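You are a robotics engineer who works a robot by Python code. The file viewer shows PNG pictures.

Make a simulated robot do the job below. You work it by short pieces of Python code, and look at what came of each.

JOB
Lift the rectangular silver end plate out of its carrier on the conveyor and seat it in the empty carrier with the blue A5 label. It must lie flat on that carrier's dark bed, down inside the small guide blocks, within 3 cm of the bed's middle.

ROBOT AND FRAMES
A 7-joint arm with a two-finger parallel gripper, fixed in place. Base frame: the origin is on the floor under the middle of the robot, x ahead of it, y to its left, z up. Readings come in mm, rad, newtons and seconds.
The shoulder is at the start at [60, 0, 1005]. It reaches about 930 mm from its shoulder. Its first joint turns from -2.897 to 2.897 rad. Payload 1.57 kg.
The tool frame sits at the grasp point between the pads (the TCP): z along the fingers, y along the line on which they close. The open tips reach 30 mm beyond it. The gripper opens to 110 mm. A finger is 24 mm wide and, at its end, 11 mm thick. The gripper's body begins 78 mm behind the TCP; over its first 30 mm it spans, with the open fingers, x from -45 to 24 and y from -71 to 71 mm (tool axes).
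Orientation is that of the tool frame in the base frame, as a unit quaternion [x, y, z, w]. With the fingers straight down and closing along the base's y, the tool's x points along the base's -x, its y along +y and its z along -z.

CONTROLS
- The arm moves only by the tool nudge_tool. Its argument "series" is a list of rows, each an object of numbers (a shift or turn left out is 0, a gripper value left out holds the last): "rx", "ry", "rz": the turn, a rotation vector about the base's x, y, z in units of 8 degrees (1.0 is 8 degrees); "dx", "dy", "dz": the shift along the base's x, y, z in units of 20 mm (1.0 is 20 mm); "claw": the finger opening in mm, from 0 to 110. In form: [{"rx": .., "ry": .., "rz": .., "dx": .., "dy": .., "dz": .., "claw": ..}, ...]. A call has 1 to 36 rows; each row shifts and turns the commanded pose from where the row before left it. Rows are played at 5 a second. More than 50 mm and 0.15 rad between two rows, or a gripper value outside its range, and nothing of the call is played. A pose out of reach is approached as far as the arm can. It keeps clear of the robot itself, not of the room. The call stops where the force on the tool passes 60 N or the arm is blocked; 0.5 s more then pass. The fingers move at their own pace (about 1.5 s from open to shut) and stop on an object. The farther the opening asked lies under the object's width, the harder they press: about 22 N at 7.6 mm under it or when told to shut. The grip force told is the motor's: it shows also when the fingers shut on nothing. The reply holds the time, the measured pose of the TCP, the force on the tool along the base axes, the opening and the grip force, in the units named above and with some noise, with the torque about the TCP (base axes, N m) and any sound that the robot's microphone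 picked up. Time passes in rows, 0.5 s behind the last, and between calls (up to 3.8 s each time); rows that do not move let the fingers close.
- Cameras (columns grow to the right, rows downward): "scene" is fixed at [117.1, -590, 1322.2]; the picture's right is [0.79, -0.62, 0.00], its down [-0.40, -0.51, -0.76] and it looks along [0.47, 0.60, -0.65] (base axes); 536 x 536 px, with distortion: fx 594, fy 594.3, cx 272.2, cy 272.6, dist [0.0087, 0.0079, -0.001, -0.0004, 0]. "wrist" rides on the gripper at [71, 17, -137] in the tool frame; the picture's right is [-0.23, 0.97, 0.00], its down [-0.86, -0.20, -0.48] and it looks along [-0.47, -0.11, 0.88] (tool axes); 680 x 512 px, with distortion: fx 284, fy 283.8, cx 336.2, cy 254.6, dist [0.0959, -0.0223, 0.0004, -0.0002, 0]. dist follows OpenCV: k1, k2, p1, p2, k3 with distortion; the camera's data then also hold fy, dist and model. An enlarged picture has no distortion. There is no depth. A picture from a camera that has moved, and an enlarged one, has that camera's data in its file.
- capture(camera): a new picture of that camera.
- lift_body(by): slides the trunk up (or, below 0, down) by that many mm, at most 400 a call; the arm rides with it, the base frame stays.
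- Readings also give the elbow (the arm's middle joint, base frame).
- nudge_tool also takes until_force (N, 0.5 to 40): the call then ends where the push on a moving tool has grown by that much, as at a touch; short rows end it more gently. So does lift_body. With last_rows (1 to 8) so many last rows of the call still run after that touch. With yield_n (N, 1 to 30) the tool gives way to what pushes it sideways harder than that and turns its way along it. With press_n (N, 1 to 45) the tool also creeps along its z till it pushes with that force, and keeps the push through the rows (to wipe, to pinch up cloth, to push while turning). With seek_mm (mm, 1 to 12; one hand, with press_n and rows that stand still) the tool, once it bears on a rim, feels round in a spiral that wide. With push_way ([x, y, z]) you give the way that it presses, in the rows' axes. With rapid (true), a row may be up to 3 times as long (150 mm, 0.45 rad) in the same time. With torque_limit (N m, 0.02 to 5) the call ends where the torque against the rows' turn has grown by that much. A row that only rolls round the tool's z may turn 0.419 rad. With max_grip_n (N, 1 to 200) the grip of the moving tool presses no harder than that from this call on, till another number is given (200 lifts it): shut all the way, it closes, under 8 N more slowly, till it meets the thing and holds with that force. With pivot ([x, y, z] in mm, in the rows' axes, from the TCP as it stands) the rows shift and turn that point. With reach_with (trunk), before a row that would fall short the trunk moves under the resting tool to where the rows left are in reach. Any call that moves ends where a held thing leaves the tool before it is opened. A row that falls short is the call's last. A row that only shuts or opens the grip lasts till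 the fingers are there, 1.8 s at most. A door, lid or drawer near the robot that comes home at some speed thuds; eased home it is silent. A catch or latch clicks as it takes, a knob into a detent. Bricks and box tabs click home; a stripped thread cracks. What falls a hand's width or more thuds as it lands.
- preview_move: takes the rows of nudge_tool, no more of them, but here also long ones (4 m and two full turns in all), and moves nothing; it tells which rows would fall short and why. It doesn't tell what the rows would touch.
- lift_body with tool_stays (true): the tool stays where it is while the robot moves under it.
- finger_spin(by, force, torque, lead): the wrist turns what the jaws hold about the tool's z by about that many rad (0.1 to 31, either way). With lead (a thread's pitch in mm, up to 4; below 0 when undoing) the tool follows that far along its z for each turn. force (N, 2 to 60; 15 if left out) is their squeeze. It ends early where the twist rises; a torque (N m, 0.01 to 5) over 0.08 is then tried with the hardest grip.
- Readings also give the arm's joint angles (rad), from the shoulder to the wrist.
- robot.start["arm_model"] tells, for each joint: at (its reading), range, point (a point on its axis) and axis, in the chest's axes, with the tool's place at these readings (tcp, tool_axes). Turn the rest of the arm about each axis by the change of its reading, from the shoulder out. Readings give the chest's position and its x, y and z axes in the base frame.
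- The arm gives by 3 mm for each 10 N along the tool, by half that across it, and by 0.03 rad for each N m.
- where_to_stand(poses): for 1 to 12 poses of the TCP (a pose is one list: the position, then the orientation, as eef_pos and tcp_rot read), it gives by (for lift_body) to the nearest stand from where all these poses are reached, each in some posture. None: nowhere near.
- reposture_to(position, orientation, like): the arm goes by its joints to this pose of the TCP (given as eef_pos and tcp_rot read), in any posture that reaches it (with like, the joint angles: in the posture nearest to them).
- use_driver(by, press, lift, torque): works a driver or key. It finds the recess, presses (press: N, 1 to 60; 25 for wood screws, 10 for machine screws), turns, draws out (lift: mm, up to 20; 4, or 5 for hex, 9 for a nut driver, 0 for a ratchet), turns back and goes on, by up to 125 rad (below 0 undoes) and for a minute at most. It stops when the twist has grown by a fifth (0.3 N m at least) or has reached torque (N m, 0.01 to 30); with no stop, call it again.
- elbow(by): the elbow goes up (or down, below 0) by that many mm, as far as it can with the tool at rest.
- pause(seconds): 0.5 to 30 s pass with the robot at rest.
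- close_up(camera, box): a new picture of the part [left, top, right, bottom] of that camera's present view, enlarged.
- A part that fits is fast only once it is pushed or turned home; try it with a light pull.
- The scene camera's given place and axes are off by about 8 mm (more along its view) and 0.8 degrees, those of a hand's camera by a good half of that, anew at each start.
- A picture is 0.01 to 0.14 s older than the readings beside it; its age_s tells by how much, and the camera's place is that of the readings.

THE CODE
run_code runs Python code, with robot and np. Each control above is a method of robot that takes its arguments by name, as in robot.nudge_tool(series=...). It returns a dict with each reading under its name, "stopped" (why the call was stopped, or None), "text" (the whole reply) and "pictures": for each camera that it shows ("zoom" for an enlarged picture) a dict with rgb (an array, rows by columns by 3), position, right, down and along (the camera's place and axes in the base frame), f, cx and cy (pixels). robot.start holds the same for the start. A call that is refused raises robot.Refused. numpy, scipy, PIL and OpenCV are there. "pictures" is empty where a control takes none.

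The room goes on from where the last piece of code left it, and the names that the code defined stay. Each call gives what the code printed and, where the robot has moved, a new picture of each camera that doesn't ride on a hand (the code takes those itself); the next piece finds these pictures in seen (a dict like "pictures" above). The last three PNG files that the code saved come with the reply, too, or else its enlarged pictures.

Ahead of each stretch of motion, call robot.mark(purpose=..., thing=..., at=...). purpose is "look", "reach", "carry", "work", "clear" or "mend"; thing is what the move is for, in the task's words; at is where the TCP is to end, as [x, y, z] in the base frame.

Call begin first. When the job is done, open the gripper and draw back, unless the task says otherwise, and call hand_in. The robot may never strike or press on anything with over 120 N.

Request:
begin()

```text
The code runs in /workdir/runs/start0.
clock: 0.0
eef_pos: [530.6, 163.6, 927.2]
tcp_rot: [0.001, 1.0, 0.0, 0.0]
contact_force: [-0.2, -0.3, -0.2]
wrist_torque: [-0.02, 0.03, -0.01]
opening: 110.0
finger_force: 0.0
joint angles: [-0.29, 0.147, 0.393, 1.415, -0.044, 1.18, 0.332]
elbow: [188.8, 40.1, 1278.4]
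trunk travel left (down, up): [-412.0, 178.0]
chest position: [-0.1, 18.1, 1008.6]
chest axes: [[1.0, -0.0004, 0.0], [0.0004, 0.9998, -0.0178], [0.0, 0.0178, 0.9998]]
at 0 s; pictures: scene
```

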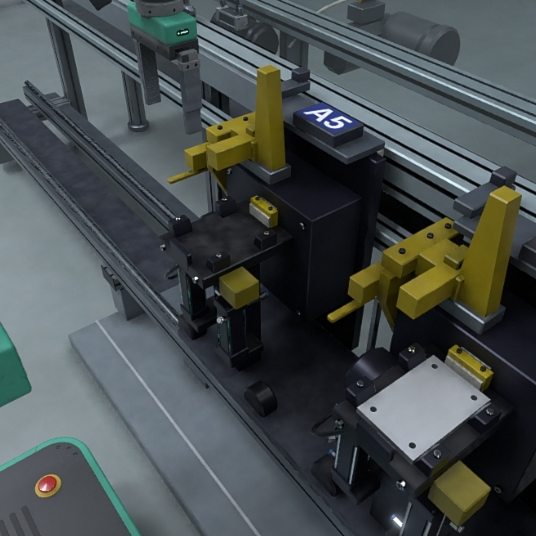

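```python
from PIL import Image
print({k:v for k,v in robot.start.items() if k not in('pictures',)})
def save(p,name,scale=1):
    im=Image.fromarray(p['rgb'])
    if scale!=1: im=im.resize((int(im.width*scale),int(im.height*scale)),Image.LANCZOS)
    im.save(name)
s0=robot.start['pictures']['scene']
print({k:v for k,v in s0.items() if k!='rgb'})
w0=robot.capture(camera='wrist')['pictures']['wrist']
print({k:v for k,v in w0.items() if k!='rgb'})
save(w0,'w0.png',1.5)
z1=robot.close_up(camera='scene',box=[325,315,535,525])['pictures']['zoom']
z2=robot.close_up(camera='scene',box=[145,160,305,320])['pictures']['zoom']
print({k:v for k,v in z1.items() if k!='rgb'},z1['rgb'].shape)
save(z1,'z1.png');save(z2,'z2.png')
```

```text
{'stopped': None, 'text': 'clock: 0.0\neef_pos: [530.6, 163.6, 927.2]\ntcp_rot: [0.001, 1.0, 0.0, 0.0]\ncontact_force: [-0.2, -0.3, -0.2]\nwrist_torque: [-0.02, 0.03, -0.01]\nopening: 110.0\nfinger_force: 0.0\njoint angles: [-0.29, 0.147, 0.393, 1.415, -0.044, 1.18, 0.332]\nelbow: [188.8, 40.1, 1278.4]\ntrunk travel left (down, up): [-412.0, 178.0]\nchest position: [-0.1, 18.1, 1008.6]\nchest axes: [[1.0, -0.0004, 0.0], [0.0004, 0.9998, -0.0178], [0.0, 0.0178, 0.9998]]', 'clock': 0.0, 'eef_pos': [530.6, 163.6, 927.2], 'tcp_rot': [0.001, 1.0, 0.0, 0.0], 'contact_force': [-0.2, -0.3, -0.2], 'wrist_torque': [-0.02, 0.03, -0.01], 'opening': 110.0, 'finger_force': 0.0, 'joint angles': [-0.29, 0.147, 0.393, 1.415, -0.044, 1.18, 0.332], 'elbow': [188.8, 40.1, 1278.4], 'trunk travel left (down, up)': [-412.0, 178.0], 'chest position': [-0.1, 18.1, 1008.6], 'chest axes': [[1.0, -0.0004, 0.0], [0.0004, 0.9998, -0.0178], [0.0, 0.0178, 0.9998]], 'arm_model': {'at': [-0.29025, 0.14661, 0.39357, 1.41581, -0.04311, 1.17949, 0.33091], 'range': [[-2.86234, 2.86234],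 [-1.46608, 2.05949], [-0.45379, 1.65806], [0.03491, 2.56563], [-1.46608, 1.46608], [-2.00713, 2.00713], [-3.00197, 3.00197]], 'point': [[60.0, -15.0, -166.6], [60.0, -17.9, -2.6], [81.9, -14.1, 152.2], [189.4, 16.0, 267.8], [462.9, 99.0, 193.6], [530.5, 123.2, 165.1], [530.6, 125.6, 95.1]], 'axis': [[0.0, 0.0178, -0.9998], [-0.2862, 0.958, 0.0171], [-0.2862, 0.958, 0.0171], [-0.2862, 0.958, 0.0171], [-0.36, -0.091, -0.9285], [-0.3241, 0.9454, 0.033], [0.0009, 0.0352, -0.9994]], 'slides': [False, False, False, False, False, False, False], 'tcp': [530.7, 131.7, -77.8], 'tool_axes': [[-1.0, 0.0009, -0.0009], [0.0009, 0.9994, 0.0352], [0.0009, 0.0352, -0.9994]]}}
{'position': array([ 117.1, -590. , 1322.2]), 'right': array([ 0.7863, -0.6178,  0.    ]), 'down': array([-0.4019, -0.5116, -0.7594]), 'along': array([ 0.4692,  0.5972, -0.6506]), 'f': 594.0, 'cx': 272.2, 'cy': 272.6, 'fy': 594.3, 'dist': array([ 0.0087,  0.0079, -0.001 , -0.0004,  0.    ]), 'model': 'radial', 'age_s': 0.036}
{'position': array([ 458.7,  181.3, 1063.3]), 'right': array([0.2299, 0.9733, 0.    ]), 'down': array([ 0.8536, -0.2016,  0.4803]), 'along': array([ 0.4675, -0.1104, -0.8771]), 'f': 284.0, 'cx': 336.2, 'cy': 254.6, 'fy': 283.8, 'dist': array([ 0.0959, -0.0223,  0.0004, -0.0002,  0.    ]), 'model': 'radial', 'age_s': 0.035}
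{'position': array([ 117.1, -590. , 1322.2]), 'right': array([ 0.7863, -0.6178,  0.    ]), 'down': array([-0.4019, -0.5116, -0.7594]), 'along': array([ 0.4692,  0.5972, -0.6506]), 'f': 1517.8, 'cx': -134.8, 'cy': -108.4, 'age_s': 0.036} (536, 536, 3)
at 0 s; pictures: w0.png, z1.png, z2.png
```

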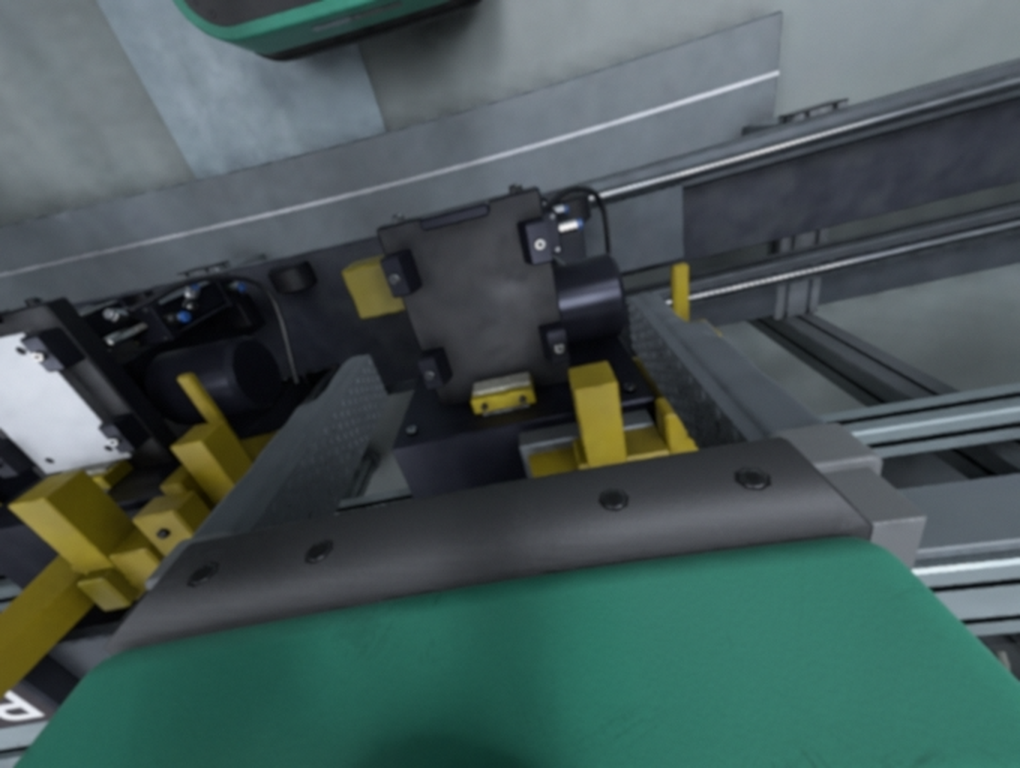

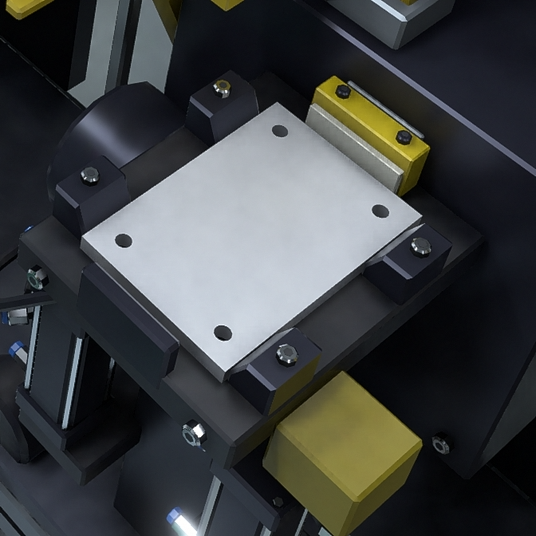

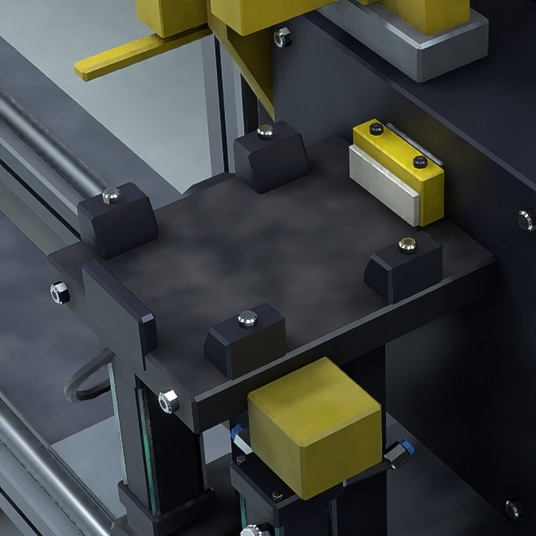

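```python
wz1=robot.close_up(camera='wrist',box=[235,110,405,290])['pictures']['zoom']
wz2=robot.close_up(camera='wrist',box=[0,185,150,335])['pictures']['zoom']
for p in (wz1,wz2): print({k:v for k,v in p.items() if k!='rgb'},p['rgb'].shape)
def bright(p,name,scale=1.5,g=0.6):
    a=(255*(p['rgb']/255.)**g).astype(np.uint8)
    im=Image.fromarray(a); im=im.resize((int(im.width*scale),int(im.height*scale)),Image.LANCZOS); im.save(name)
bright(wz1,'wz1.png',2);bright(wz2,'wz2.png',2);bright(s0,'s0.png',2,0.7)
```

```text
{'position': array([ 458.7,  181.3, 1063.3]), 'right': array([0.2299, 0.9733, 0.    ]), 'down': array([ 0.8536, -0.2016,  0.4803]), 'along': array([ 0.4675, -0.1104, -0.8771]), 'f': 823.9, 'cx': 385.7, 'cy': 410.5, 'age_s': 0.035} (513, 680, 3)
{'position': array([ 458.7,  181.3, 1063.3]), 'right': array([0.2299, 0.9733, 0.    ]), 'down': array([ 0.8536, -0.2016,  0.4803]), 'along': array([ 0.4675, -0.1104, -0.8771]), 'f': 1009.6, 'cx': 1151.8, 'cy': 238.5, 'age_s': 0.035} (513, 680, 3)
at 0 s; pictures: wz1.png, wz2.png, s0.png
```

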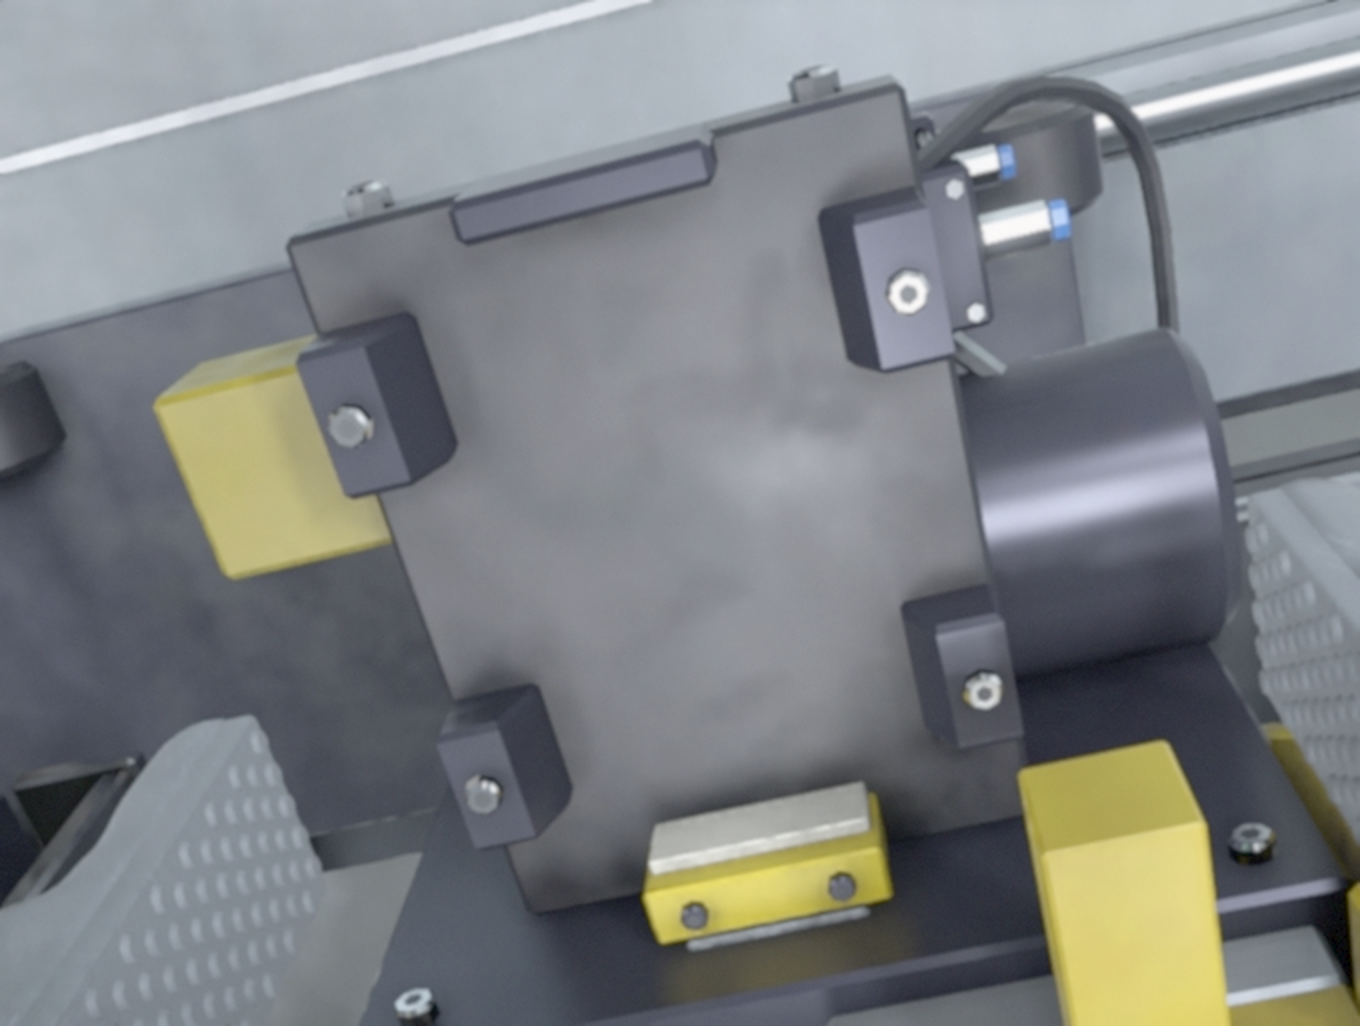

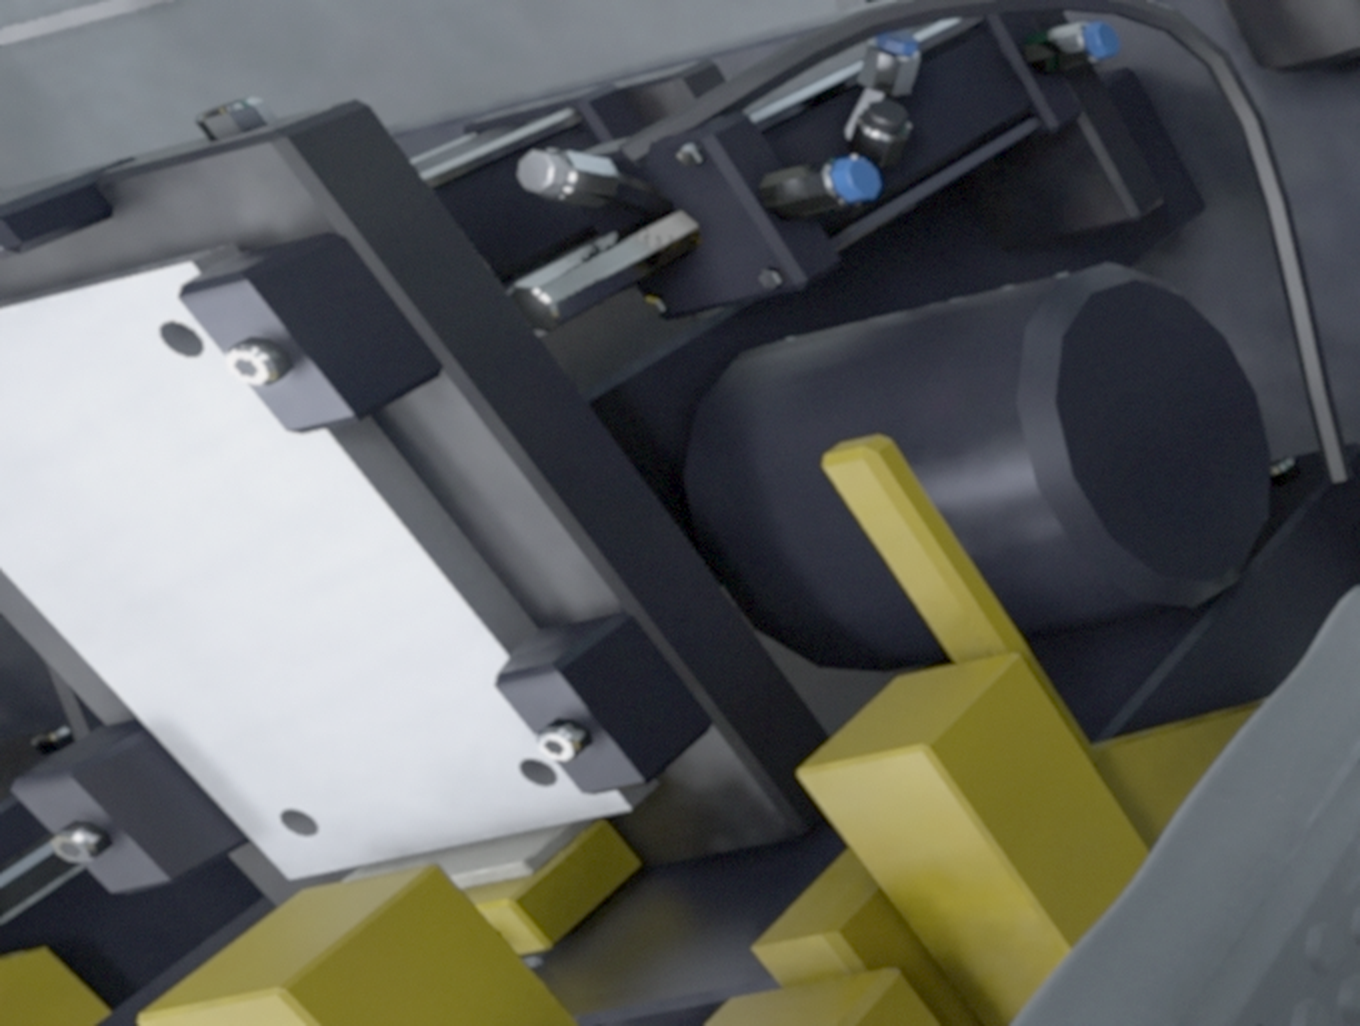

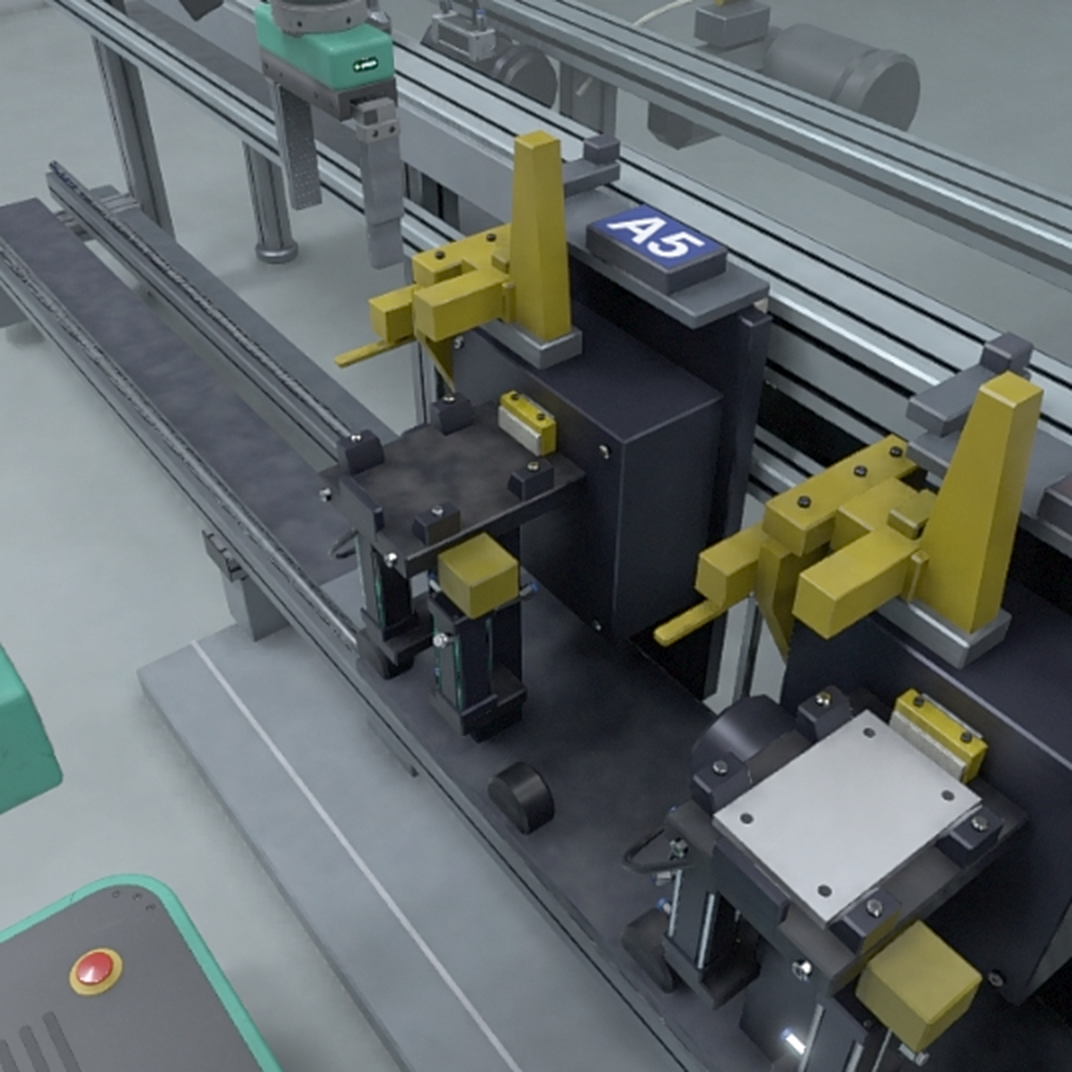

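```python
import cv2
from scipy.spatial.transform import Rotation as Rot
from scipy.optimize import least_squares
np.set_printoptions(precision=1,suppress=True,linewidth=150)
def ray(p,u,v):
    if 'dist' in p:
        K=np.array([[p['f'],0,p['cx']],[0,p.get('fy',p['f']),p['cy']],[0,0,1]])
        x,y=cv2.undistortPoints(np.array([[[u,v]]],float),K,np.array(p['dist'],float))[0,0]
    else:
        x=(u-p['cx'])/p['f'];y=(v-p['cy'])/p['f']
    d=x*np.array(p['right'])+y*np.array(p['down'])+np.array(p['along'])
    return np.array(p['position'],float),d/np.linalg.norm(d)
def tri(*obs):
    A=np.zeros((3,3));b=np.zeros(3);rs=[ray(*o) for o in obs]
    for o,d in rs:
        M=np.eye(3)-np.outer(d,d);A+=M;b+=M@o
    X=np.linalg.solve(A,b)
    return X,[round(float(np.linalg.norm(np.cross(X-o,d))),1) for o,d in rs]
def onz(p,u,v,z):
    o,d=ray(p,u,v);return o+d*(z-o[2])/d[2]
def proj(p,X):
    X=np.atleast_2d(X)-p['position']
    c=np.stack([X@p['right'],X@p['down'],X@p['along']],1)
    K=np.array([[p['f'],0,p['cx']],[0,p.get('fy',p['f']),p['cy']],[0,0,1]])
    return cv2.projectPoints(c,np.zeros(3),np.zeros(3),K,np.array(p.get('dist',np.zeros(5)),float))[0][:,0]
h=lambda u,v:((u+.5)/2-.5,(v+.5)/2-.5)
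pts={
'A near +y':((z2,111,194),(wz1,*h(908,292))),
'A far +y':((z2,266,129),(wz1,*h(984,691))),
'A near -y':((z2,247.5,317),(wz1,*h(348,427))),
'A far -y':((z2,407.5,242),(wz1,*h(481,796))),
'A yel +y':((z2,376.5,128),(wz1,*h(842,888))),
'A yel -y':((z2,420,160.5),(wz1,*h(694,917))),
'A bed near -y':((z2,195,399),(wz1,*h(290,245))),
'A bed near +y':((z2,47,256),(wz1,*h(898,85))),
'A bed far -y':((z2,497,256),(wz1,*h(532,910))),
'S near +y':((z1,89.5,174),(wz2,*h(248,365))),
'S far +y':((z1,222,87),(wz2,*h(556,745))),
'S far -y':((z1,421,245),(wz2,*h(73,845))),
'P hole near +y':((z1,123.5,241),(wz2,*h(181,338))),
'P hole far +y':((z1,280,131),(wz2,*h(538,772))),
'P hole far -y':((z1,380.5,211),(wz2,*h(299,822))),
'P c near +y':((z1,82,236),(wz2,*h(193,262))),
'P c far +y':((z1,277,101),(wz2,*h(632,810))),
'P c far -y':((z1,422,214),(wz2,*h(289,879))),
'S rod tip':((s0,*h(658,632)),(wz2,*h(835,460))),
'S arm2 top':((s0,*h(698,558)),(wz2,*h(925,748))),
'S arm2 top-y':((s0,*h(726,578)),(wz2,*h(800,772))),
'S arm1 top+y':((s0,*h(799,576)),(wz2,*h(285,992))),
'S arm1 top-y':((s0,*h(834,602)),(wz2,*h(142,1018))),
'A arm1 top+y':((s0,*h(414,293)),(wz1,*h(1200,822))),
'A arm1 top-y':((s0,*h(434,309)),(wz1,*h(1046,852))),
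}
for k,o in pts.items(): print(k,*tri(*o))
```

```text
A near +y [526.9 195.  707.3] [5.3, 5.3]
A far +y [622.5 193.7 709.4] [2.2, 2.2]
A near -y [528.1  69.5 702.4] [4.9, 4.9]
A far -y [624.6  68.6 703.9] [2.1, 2.1]
A yel +y [665.3 150.2 714.7] [1.2, 1.2]
A yel -y [666.  112.3 713.3] [1.1, 1.1]
A bed near -y [491.1  62.4 673.1] [5.9, 5.9]
A bed near +y [489.4 202.7 678.4] [6.2, 6.2]
A bed far -y [678.   61.  673.3] [0.5, 0.5]
S near +y [ 529.9 -262.9  691.6] [5.4, 5.4]
S far +y [ 629.5 -263.9  691.1] [3.5, 3.5]
S far -y [ 630.5 -396.7  687.6] [3.5, 3.5]
P hole near +y [ 525.2 -295.5  672.4] [5.4, 5.4]
P hole far +y [ 644.8 -296.3  672.2] [3.1, 3.1]
P hole far -y [ 645.4 -364.8  670.3] [3.3, 3.3]
P c near +y [ 510.6 -280.1  672.7] [5.7, 5.7]
P c far +y [ 659.9 -281.   672.8] [2.9, 2.9]
P c far -y [ 660.5 -379.6  670.5] [2.9, 2.9]
S rod tip [ 574.  -149.7  703.1] [4.3, 4.3]
S arm2 top [ 623.6 -135.5  739.4] [4.0, 4.0]
S arm2 top-y [ 624.1 -163.9  738.7] [3.4, 3.4]
S arm1 top+y [ 621.  -228.9  788.4] [3.1, 3.1]
S arm1 top-y [ 621.  -259.9  787.4] [3.1, 3.1]
A arm1 top+y [610.2 222.9 808.7] [1.5, 1.5]
A arm1 top-y [612.8 195.8 803.9] [1.5, 1.5]
at 0 s; pictures: none, as the robot has not moved
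```

```python
z3=robot.close_up(camera='scene',box=[80,0,230,150])['pictures']['zoom']
z4=robot.close_up(camera='scene',box=[320,160,536,376])['pictures']['zoom']
z5=robot.close_up(camera='scene',box=[155,55,305,205])['pictures']['zoom']
bright(z3,'z3.png',2,0.8);bright(z4,'z4.png',2,0.7);bright(z5,'z5.png',2,0.7)
```

```text
at 0 s; pictures: z3.png, z4.png, z5.png
```

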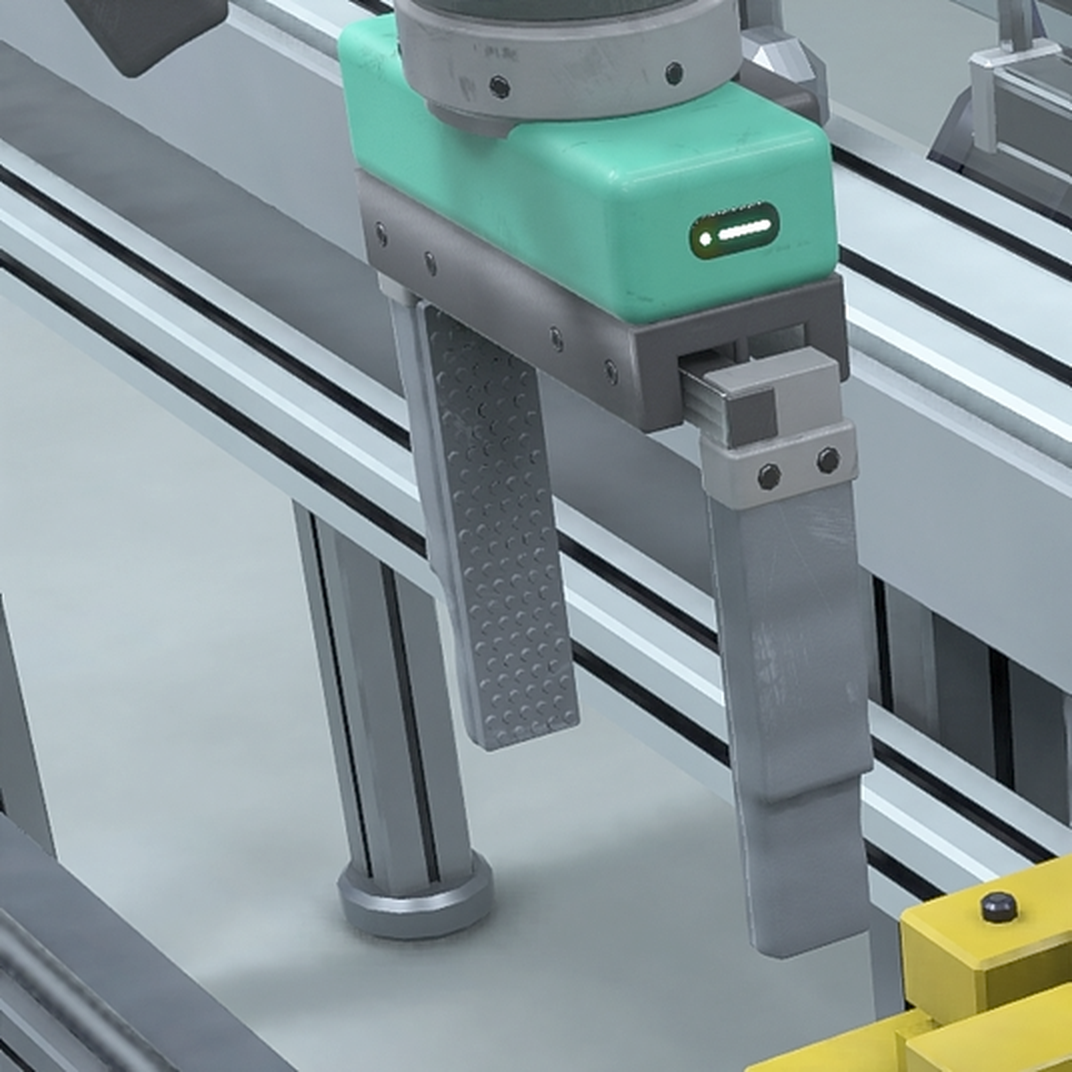

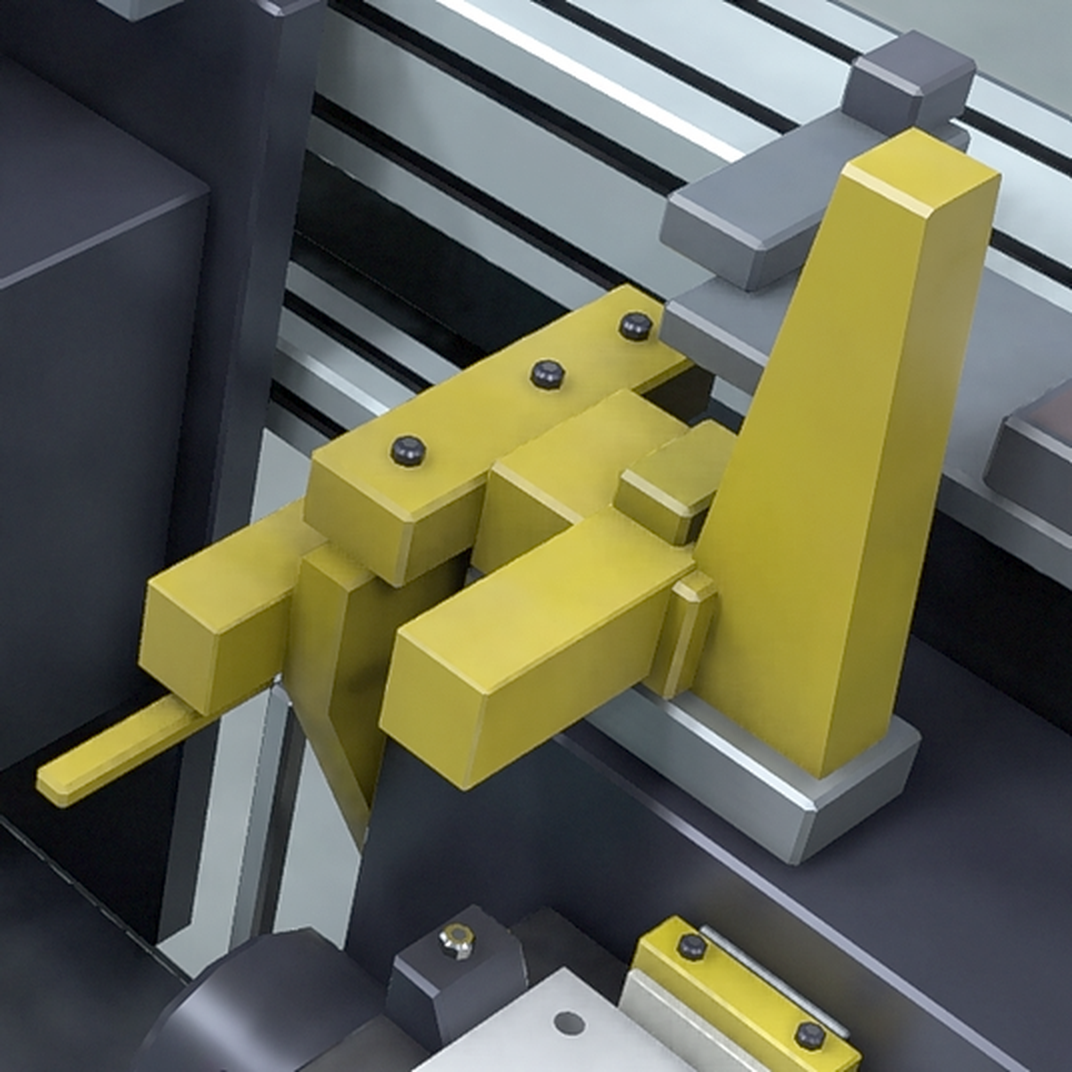

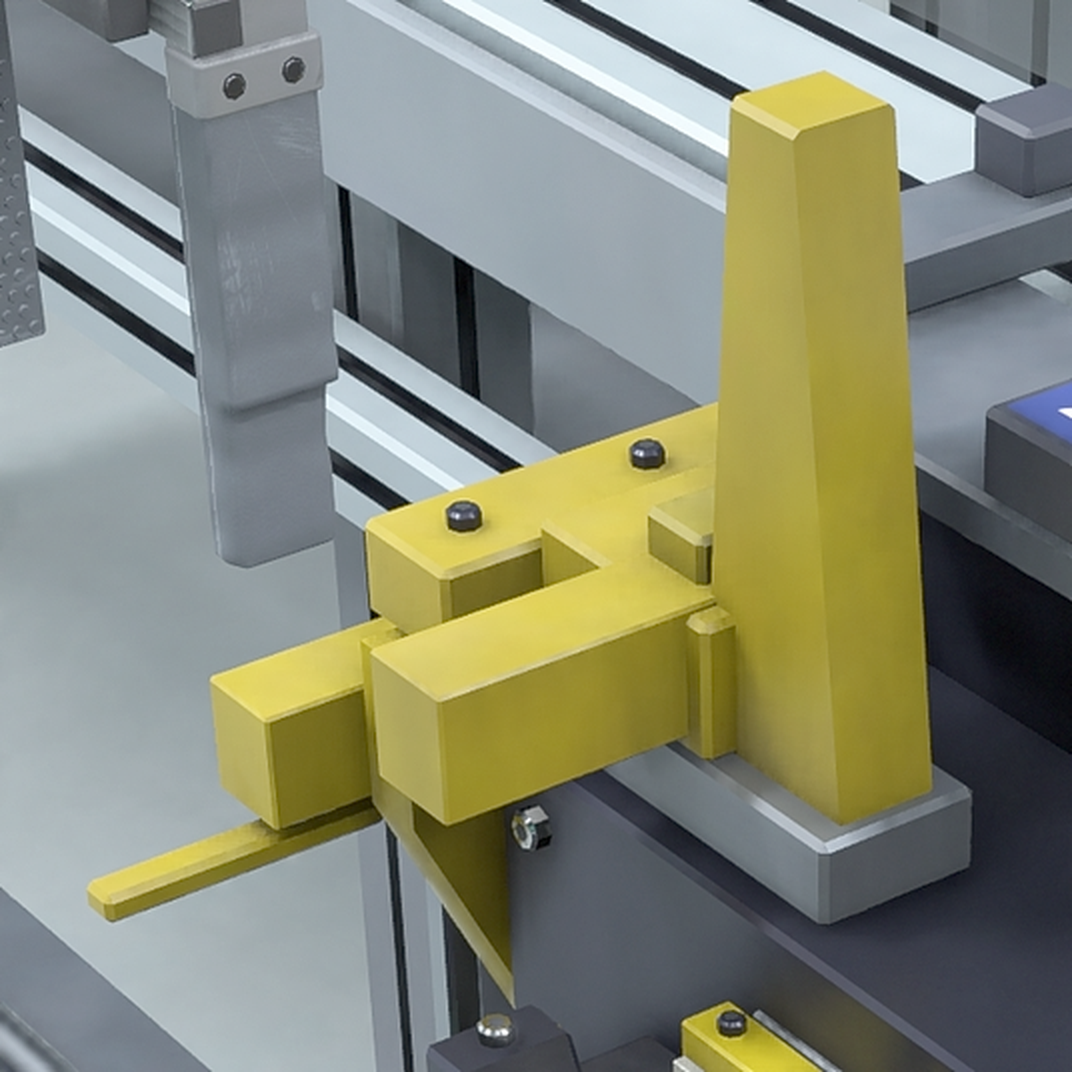

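```python
z6=robot.close_up(camera='scene',box=[375,410,465,500])['pictures']['zoom']
bright(z1,'z1.png',2,0.55);bright(z2,'z2.png',2,0.55);bright(z6,'z6.png',2,0.55)
```

```text
at 0 s; pictures: z1.png, z2.png, z6.png
```

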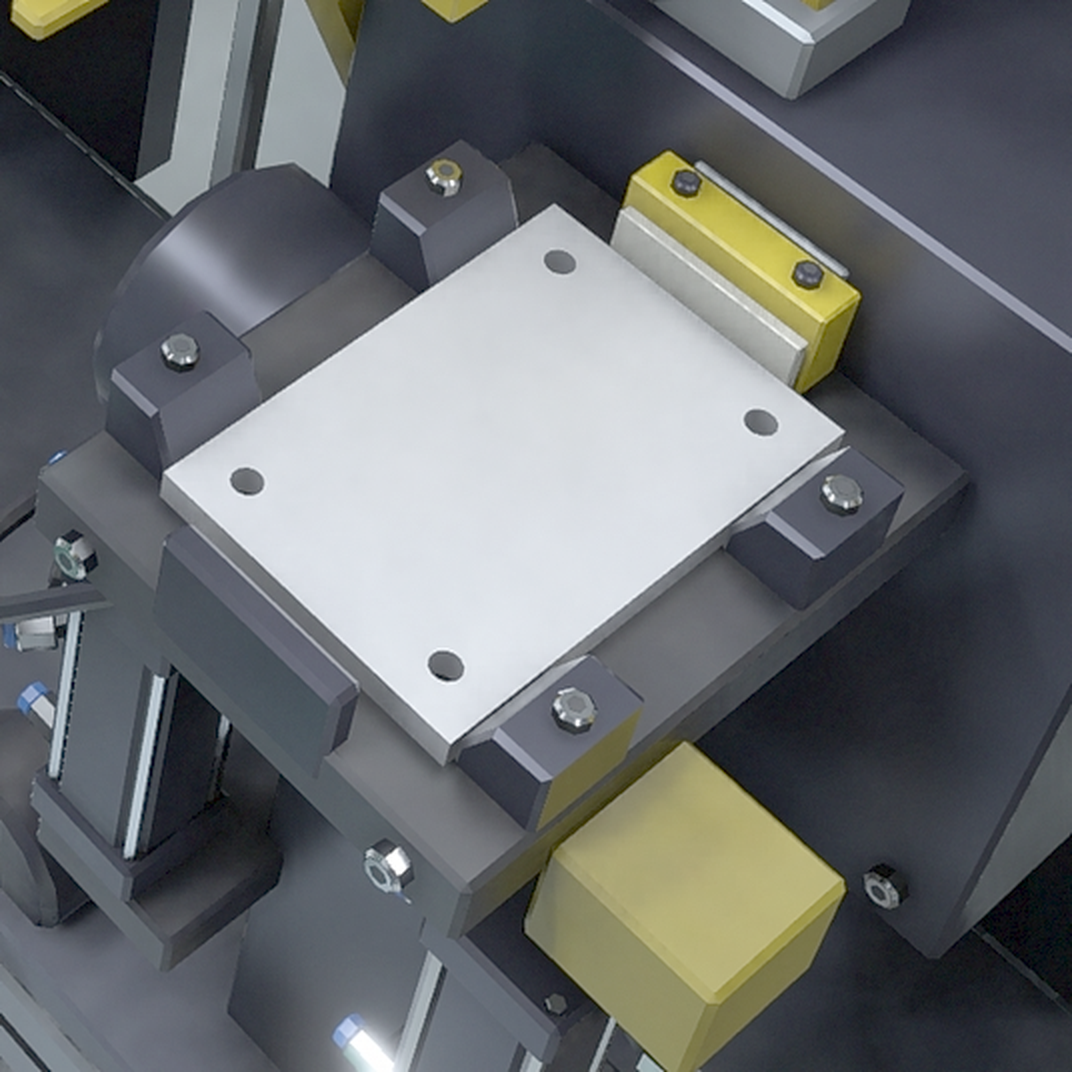

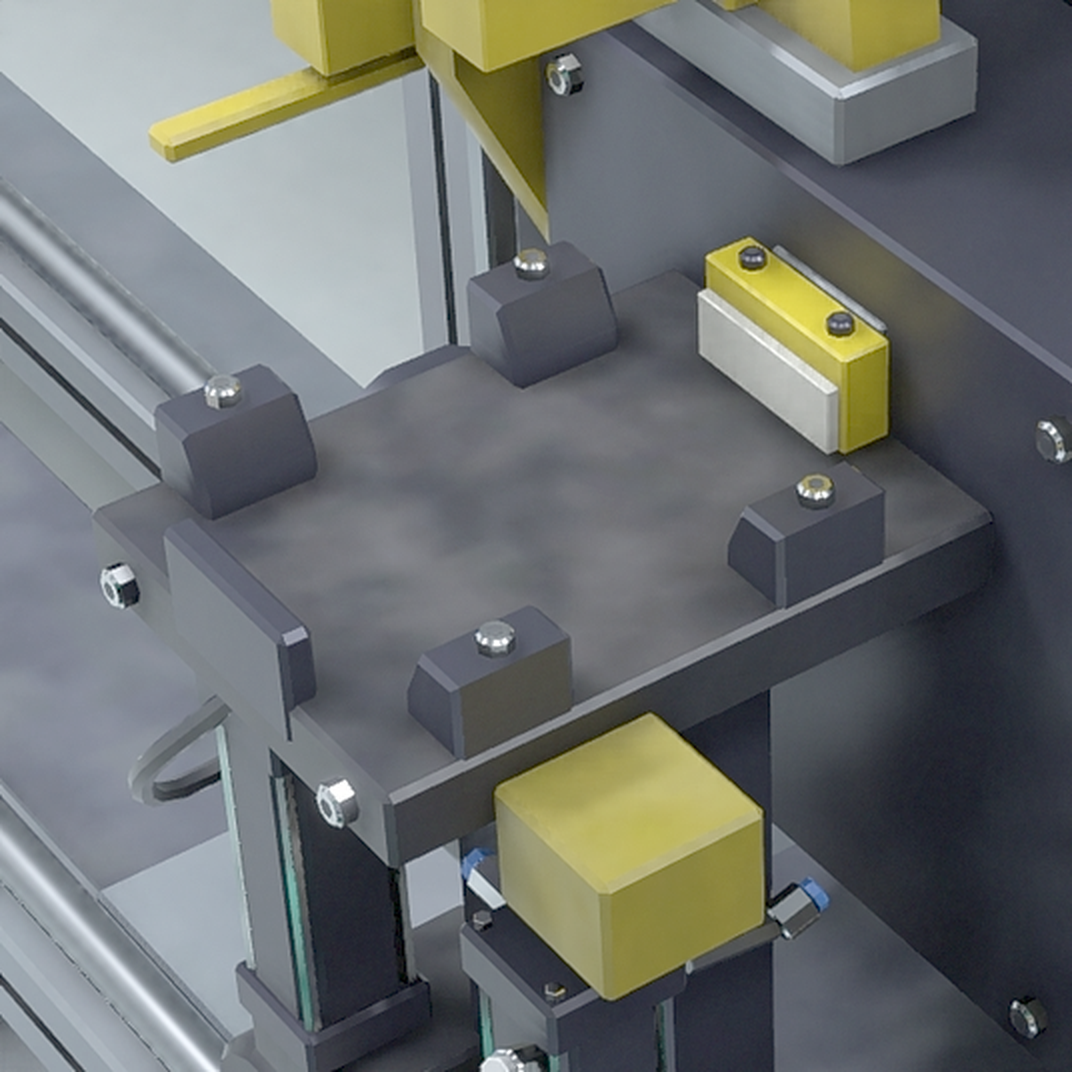

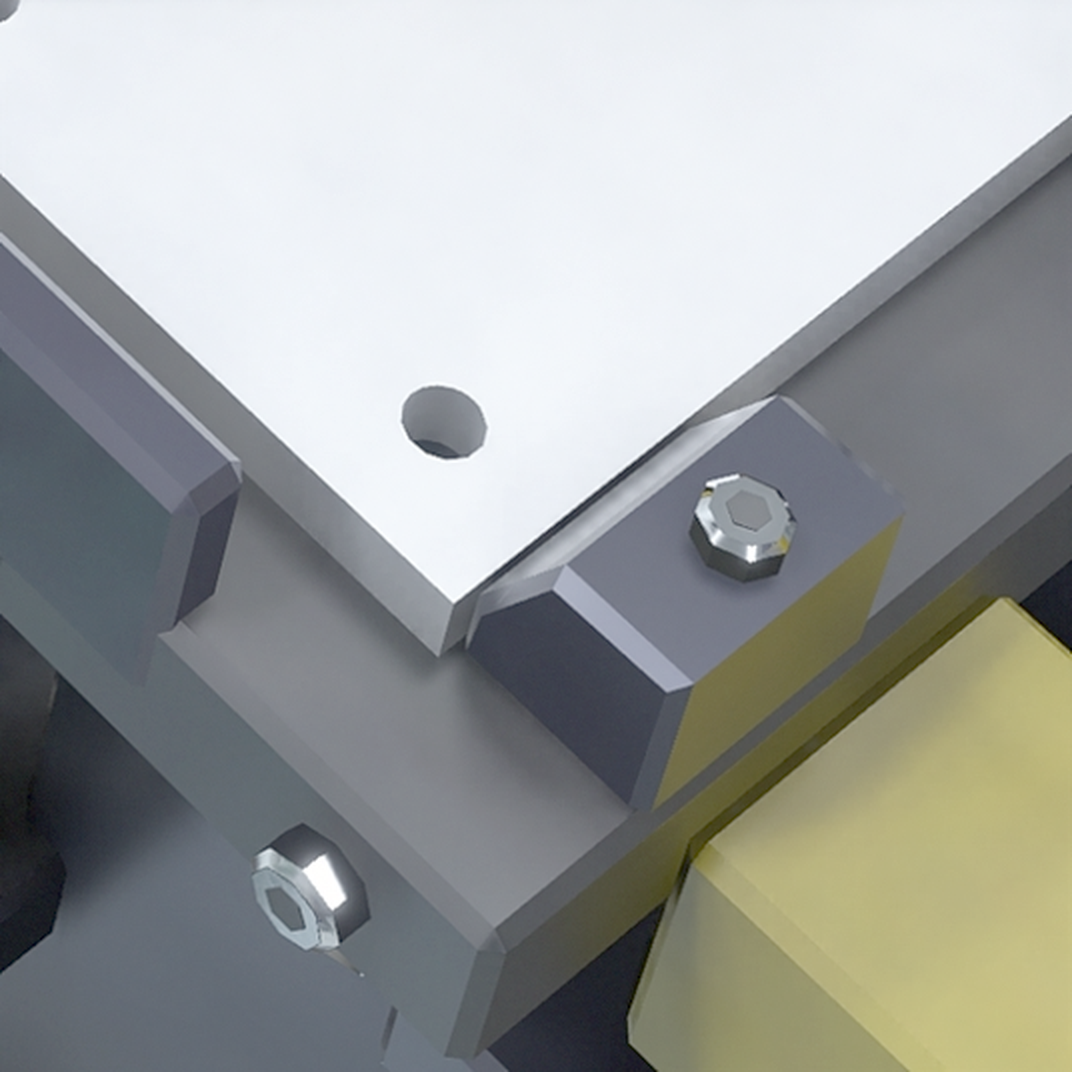

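```python
R0=Rot.from_quat(robot.start['tcp_rot']); P0=np.array(robot.start['eef_pos'])
# observation: (pic, kind, toolpose or None, name, u, v, sigma_px)
OBS=[]
def add(p,tp,d,sc=2,sig=0.35):
    f0=594 if tp is None else 284
    for n,(u,v) in d.items():
        OBS.append((p,tp,n,(u+.5)/sc-.5,(v+.5)/sc-.5,sig*p['f']/f0))
T0=(P0,R0)
add(z1,None,{'S.s00':(574,706),'S.s01':(180,348),'S.s10':(843,491),'S.s11':(445,171),'S.y1':(687,179),'S.y0':(809,271),
 'P.h00':(446,666),'P.h01':(247,481),'P.h10':(761,422),'P.h11':(560,262),'P.c00':(449,742),'P.c01':(164,471),'P.c10':(845,432),'P.c11':(555,204),
 'P.b00':(443,765),'P.b01':(161,494),'S.bed00':(467,884),'S.bed01':(42,472),'S.bed10':(966,473)},sig=.3)
add(z2,None,{'A.s00':(495,632),'A.s01':(223,385),'A.s10':(816,483),'A.s11':(532,257),'A.y1':(753,253),'A.y0':(841,319),'A.bed00':(391,795),'A.bed01':(96,511),'A.bed10':(991,511)},sig=.3)
add(z4,None,{'S.arm0':(485,692),'S.arm1':(399,630),'S.armb':(468,790)},sig=.5)
add(z5,None,{'A.arm0':(441,700),'A.arm1':(373,651),'A.armb':(448,824),'A.post':(797,136)},sig=.5)
add(z4,None,{'S.post':(930,214)},sig=.5)
add(wz1,T0,{'A.s01':(908,292),'A.s11':(984,691),'A.s00':(348,427),'A.s10':(481,796),'A.y1':(842,888),'A.y0':(694,917),'A.bed00':(292,246),'A.bed01':(896,87),'A.bed10':(534,908),'A.arm1':(1200,822),'A.arm0':(1046,852)})
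add(wz2,T0,{'S.s01':(247,366),'S.s11':(556,746),'S.s10':(72,845),'P.h01':(181,338),'P.h11':(538,772),'P.h10':(299,822),'P.c01':(193,262),'P.c11':(632,810),'P.c10':(289,879),'S.arm1':(283,992),'S.arm0':(142,1018)})
FIX={}
def fix(name,tp,xyz): FIX[name]=tp[0]+tp[1].apply(xyz)
fix('F.a',T0,[12,55,30]);fix('F.b',T0,[-12,55,30])
add(z3,None,{'F.a':(486,751),'F.b':(580,724)},sig=.7)
print(proj(z3,FIX['F.a'])*2,proj(z3,FIX['F.b'])*2)
PAR=dict(sc=[0]*6,wr=[0]*6,S=[578,-325,0],A=[576,130,0],zb=[672],dzA=[0],scr=[48,63,28],yel=[88,19,36],bed=[-86,101,70],arm=[36,64,92,130,95],post=[120,30,280],
 P=[583,-325,0],pl=[72,47,10,57,33])
def pack(P): return np.concatenate([np.array(v,float) for v in P.values()])
def unpack(x):
    o={};i=0
    for k,v in PAR.items(): o[k]=x[i:i+len(v)];i+=len(v)
    return o
def pt(q,n):
    a,b=n.split('.')
    if a=='F': return FIX[n]
    sg=lambda c:2*int(c)-1
    if a=='P':
        L,W,t,hl,hw=q['pl']
        l={'c':[L,W,t],'b':[L,W,0],'h':[hl,hw,t]}[b[0]]; l=[l[0]*sg(b[1]),l[1]*sg(b[2]),l[2]]
    elif b.startswith('bed'): l=[q['bed'][int(b[3])],sg(b[4])*q['bed'][2],0]
    elif b=='post': l=q['post']
    elif b.startswith('arm'): r=q['arm']; l={'0':[r[0],r[1],r[3]],'1':[r[0],r[2],r[3]],'b':[r[0],r[1],r[4]]}[b[3]]
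    elif b[0]=='s': l=[sg(b[1])*q['scr'][0],sg(b[2])*q['scr'][1],q['scr'][2]]
    elif b[0]=='y': l=[q['yel'][0],sg(b[1])*q['yel'][1],q['yel'][2]]
    x,y,th=q[a]; th=np.radians(th);c,s=np.cos(th),np.sin(th)
    return np.array([x+c*l[0]-s*l[1],y+s*l[0]+c*l[1],q['zb'][0]+l[2]+(q['dzA'][0] if a=='A' else 0)])
def corr(q,p,tp):
    if tp is None: e=q['sc'];dp=e[:3];dr=Rot.from_rotvec(np.radians(e[3:]))
    else: e=q['wr'];dp=tp[1].apply(e[:3]);dr=Rot.from_rotvec(tp[1].apply(np.radians(e[3:])))
    o=dict(p);o['position']=p['position']+dp;M=dr.as_matrix()
    for k in('right','down','along'):o[k]=M@p[k]
    return o
def res(x):
    q=unpack(x);r=[];cache={}
    for p,tp,n,u,v,s in OBS:
        if id(p) not in cache: cache[id(p)]=corr(q,p,tp)
        r+=list((proj(cache[id(p)],pt(q,n))[0]-[u,v])/s)
    r+=list(q['sc'][:3]/6)+list(q['sc'][3:]/.55)+list(q['wr'][:3]/3)+list(q['wr'][3:]/.3)+[q['dzA'][0]/1.,(q['A'][2]-q['S'][2])/.5]
    return np.array(r)
def solve():
    global Q
    s=least_squares(res,pack(PAR),loss='soft_l1');Q=unpack(s.x)
    sd=unpack(np.sqrt(np.diag(np.linalg.inv(s.jac.T@s.jac))))
    for k in Q: print(k,np.round(Q[k],2).tolist(),'+-',np.round(sd[k],2).tolist()); PAR[k]=list(Q[k])
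    r=s.fun[:2*len(OBS)].reshape(-1,2);print('rms',np.sqrt((r**2).mean()))
    for o,e in zip(OBS,r):
        if np.abs(e).max()>2: print(o[2],o[1] is None,e)
solve()
```

```text
[[548.3 812.6]] [[641.8 783.2]]
sc [13.74, -3.73, -9.01, -0.42, 0.07, 0.18] +- [8.51, 7.06, 4.33, 0.12, 0.15, 0.46]
wr [3.63, 1.9, -2.78, 0.07, -0.34, 0.58] +- [2.14, 3.65, 2.06, 0.13, 0.18, 0.47]
S [579.7, -340.91, -0.56] +- [5.25, 5.22, 0.47]
A [584.4, 128.27, -0.47] +- [2.68, 3.63, 0.47]
zb [659.73] +- [4.3]
dzA [-0.15] +- [0.71]
scr [49.95, 65.88, 28.84] +- [0.58, 0.73, 0.54]
yel [92.96, 20.02, 37.65] +- [1.11, 0.31, 0.75]
bed [-88.06, 102.9, 73.0] +- [1.03, 1.32, 0.83]
arm [41.09, 68.59, 98.94, 126.29, 90.79] +- [0.58, 0.83, 1.14, 1.5, 1.36]
post [126.27, 35.14, 258.68] +- [2.33, 1.49, 3.14]
P [585.16, -340.91, -0.65] +- [5.27, 5.24, 0.47]
pl [74.74, 48.9, 10.18, 59.9, 33.91] +- [0.86, 0.56, 0.45, 0.7, 0.42]
rms 0.48625884351509246
at 0 s; pictures: none, as the robot has not moved
```

```python
from scipy.interpolate import BSpline
def rows_path(ctrl,rv=(0,0,0),vmax=40,claw=None,nmin=3,rot_span=(0,1)):
    ctrl=np.array(ctrl,float);k=min(3,len(ctrl)-1) if len(ctrl)<=4 else 2
    kn=np.r_[[0]*k,np.linspace(0,1,len(ctrl)-k+1),[1]*k]
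    c=BSpline(kn,ctrl,k)(np.linspace(0,1,600));s=np.r_[0,np.cumsum(np.linalg.norm(np.diff(c,axis=0),axis=1))]
    n=max(nmin,int(np.ceil(s[-1]*1.5/vmax)));t=np.linspace(0,1,n+1);e=3*t**2-2*t**3
    P=np.stack([np.interp(e*s[-1],s,c[:,i]) for i in range(3)],1)
    er=np.clip((e-rot_span[0])/(rot_span[1]-rot_span[0]),0,1)
    rows=[]
    for i in range(n):
        d=(P[i+1]-P[i])/20;r=np.degrees(np.array(rv))*(er[i+1]-er[i])/8
        row=dict(dx=float(d[0]),dy=float(d[1]),dz=float(d[2]),rx=float(r[0]),ry=float(r[1]),rz=float(r[2]))
        if claw is not None: row['claw']=claw
        rows.append(row)
    return rows,P
rows,P=rows_path([P0,[545,-250,900],[576,-338,800]],vmax=45)
print(P)
print(robot.preview_move(series=rows+[dict(dz=-5.5),dict(dz=7.5),dict(dy=23.5),dict(dz=-7.5)])['text'])
print(robot.where_to_stand(poses=[[583,-339,688,0,1,0,0],[583,-339,850,0,1,0,0],[588,128,688,0,1,0,0],[588,128,850,0,1,0,0]])['text'])
```

```text
[[ 530.6  163.6  927.2]
 [ 530.8  158.9  926.9]
 [ 531.2  145.5  926. ]
 [ 532.   124.5  924.4]
 [ 533.1   97.1  922.2]
 [ 534.5   64.2  919.2]
 [ 536.2   27.1  915.3]
 [ 538.3  -13.2  910.3]
 [ 540.7  -55.5  904.3]
 [ 543.6  -98.7  897. ]
 [ 546.8 -141.6  888.2]
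 [ 550.5 -183.   878. ]
 [ 554.6 -221.6  866.3]
 [ 559.  -256.4  853.2]
 [ 563.6 -285.9  839.2]
 [ 568.1 -309.1  825.1]
 [ 572.1 -325.4  812.5]
 [ 574.9 -334.9  803.4]
 [ 576.  -338.   800. ]]
every row is in reach
by: 0.0
at 0 s; pictures: scene
```

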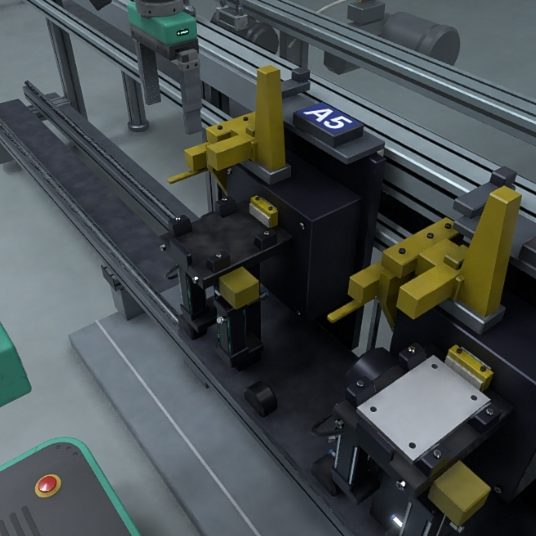

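```python
robot.mark(purpose='reach',thing='rectangular silver end plate',at=[583,-339,691])
r=robot.nudge_tool(series=rows);print(r['text'])
def pose(r): return (np.array(r['eef_pos']),Rot.from_quat(r['tcp_rot']))
c=robot.capture(camera='wrist');w1=c['pictures']['wrist'];print(c['text']);print({k:v for k,v in w1.items() if k!='rgb'})
bright(w1,'w1.png',2,0.7)
```

```text
clock: 4.9
eef_pos: [576.2, -338.6, 799.6]
tcp_rot: [0.001, 1.0, -0.001, 0.0]
contact_force: [0.2, -0.1, -0.6]
wrist_torque: [0.02, -0.03, 0.0]
opening: 110.0
finger_force: 0.0
joint angles: [0.609, 0.824, 0.291, 0.862, -0.035, 1.171, -0.576]
elbow: [282.6, -155.0, 1147.7]
joints allow a turn about the tool's z of: [3.491, -2.269]
trunk travel left (down, up): [-412.0, 178.0]
chest position: [-0.1, 18.1, 1008.6]
chest axes: [[1.0, 0.0, 0.0], [0.0, 0.9998, -0.0178], [0.0, 0.0178, 0.9998]]
taken
{'position': array([ 503.1, -320.9,  936.7]), 'right': array([ 0.2,  1. , -0. ]), 'down': array([ 0.9, -0.2,  0.5]), 'along': array([ 0.5, -0.1, -0.9]), 'f': 284.0, 'cx': 336.2, 'cy': 254.6, 'fy': 283.8, 'dist': array([ 0.1, -0. ,  0. , -0. ,  0. ]), 'model': 'radial', 'age_s': 0.052}
at 5 s; pictures: scene, w1.png
```

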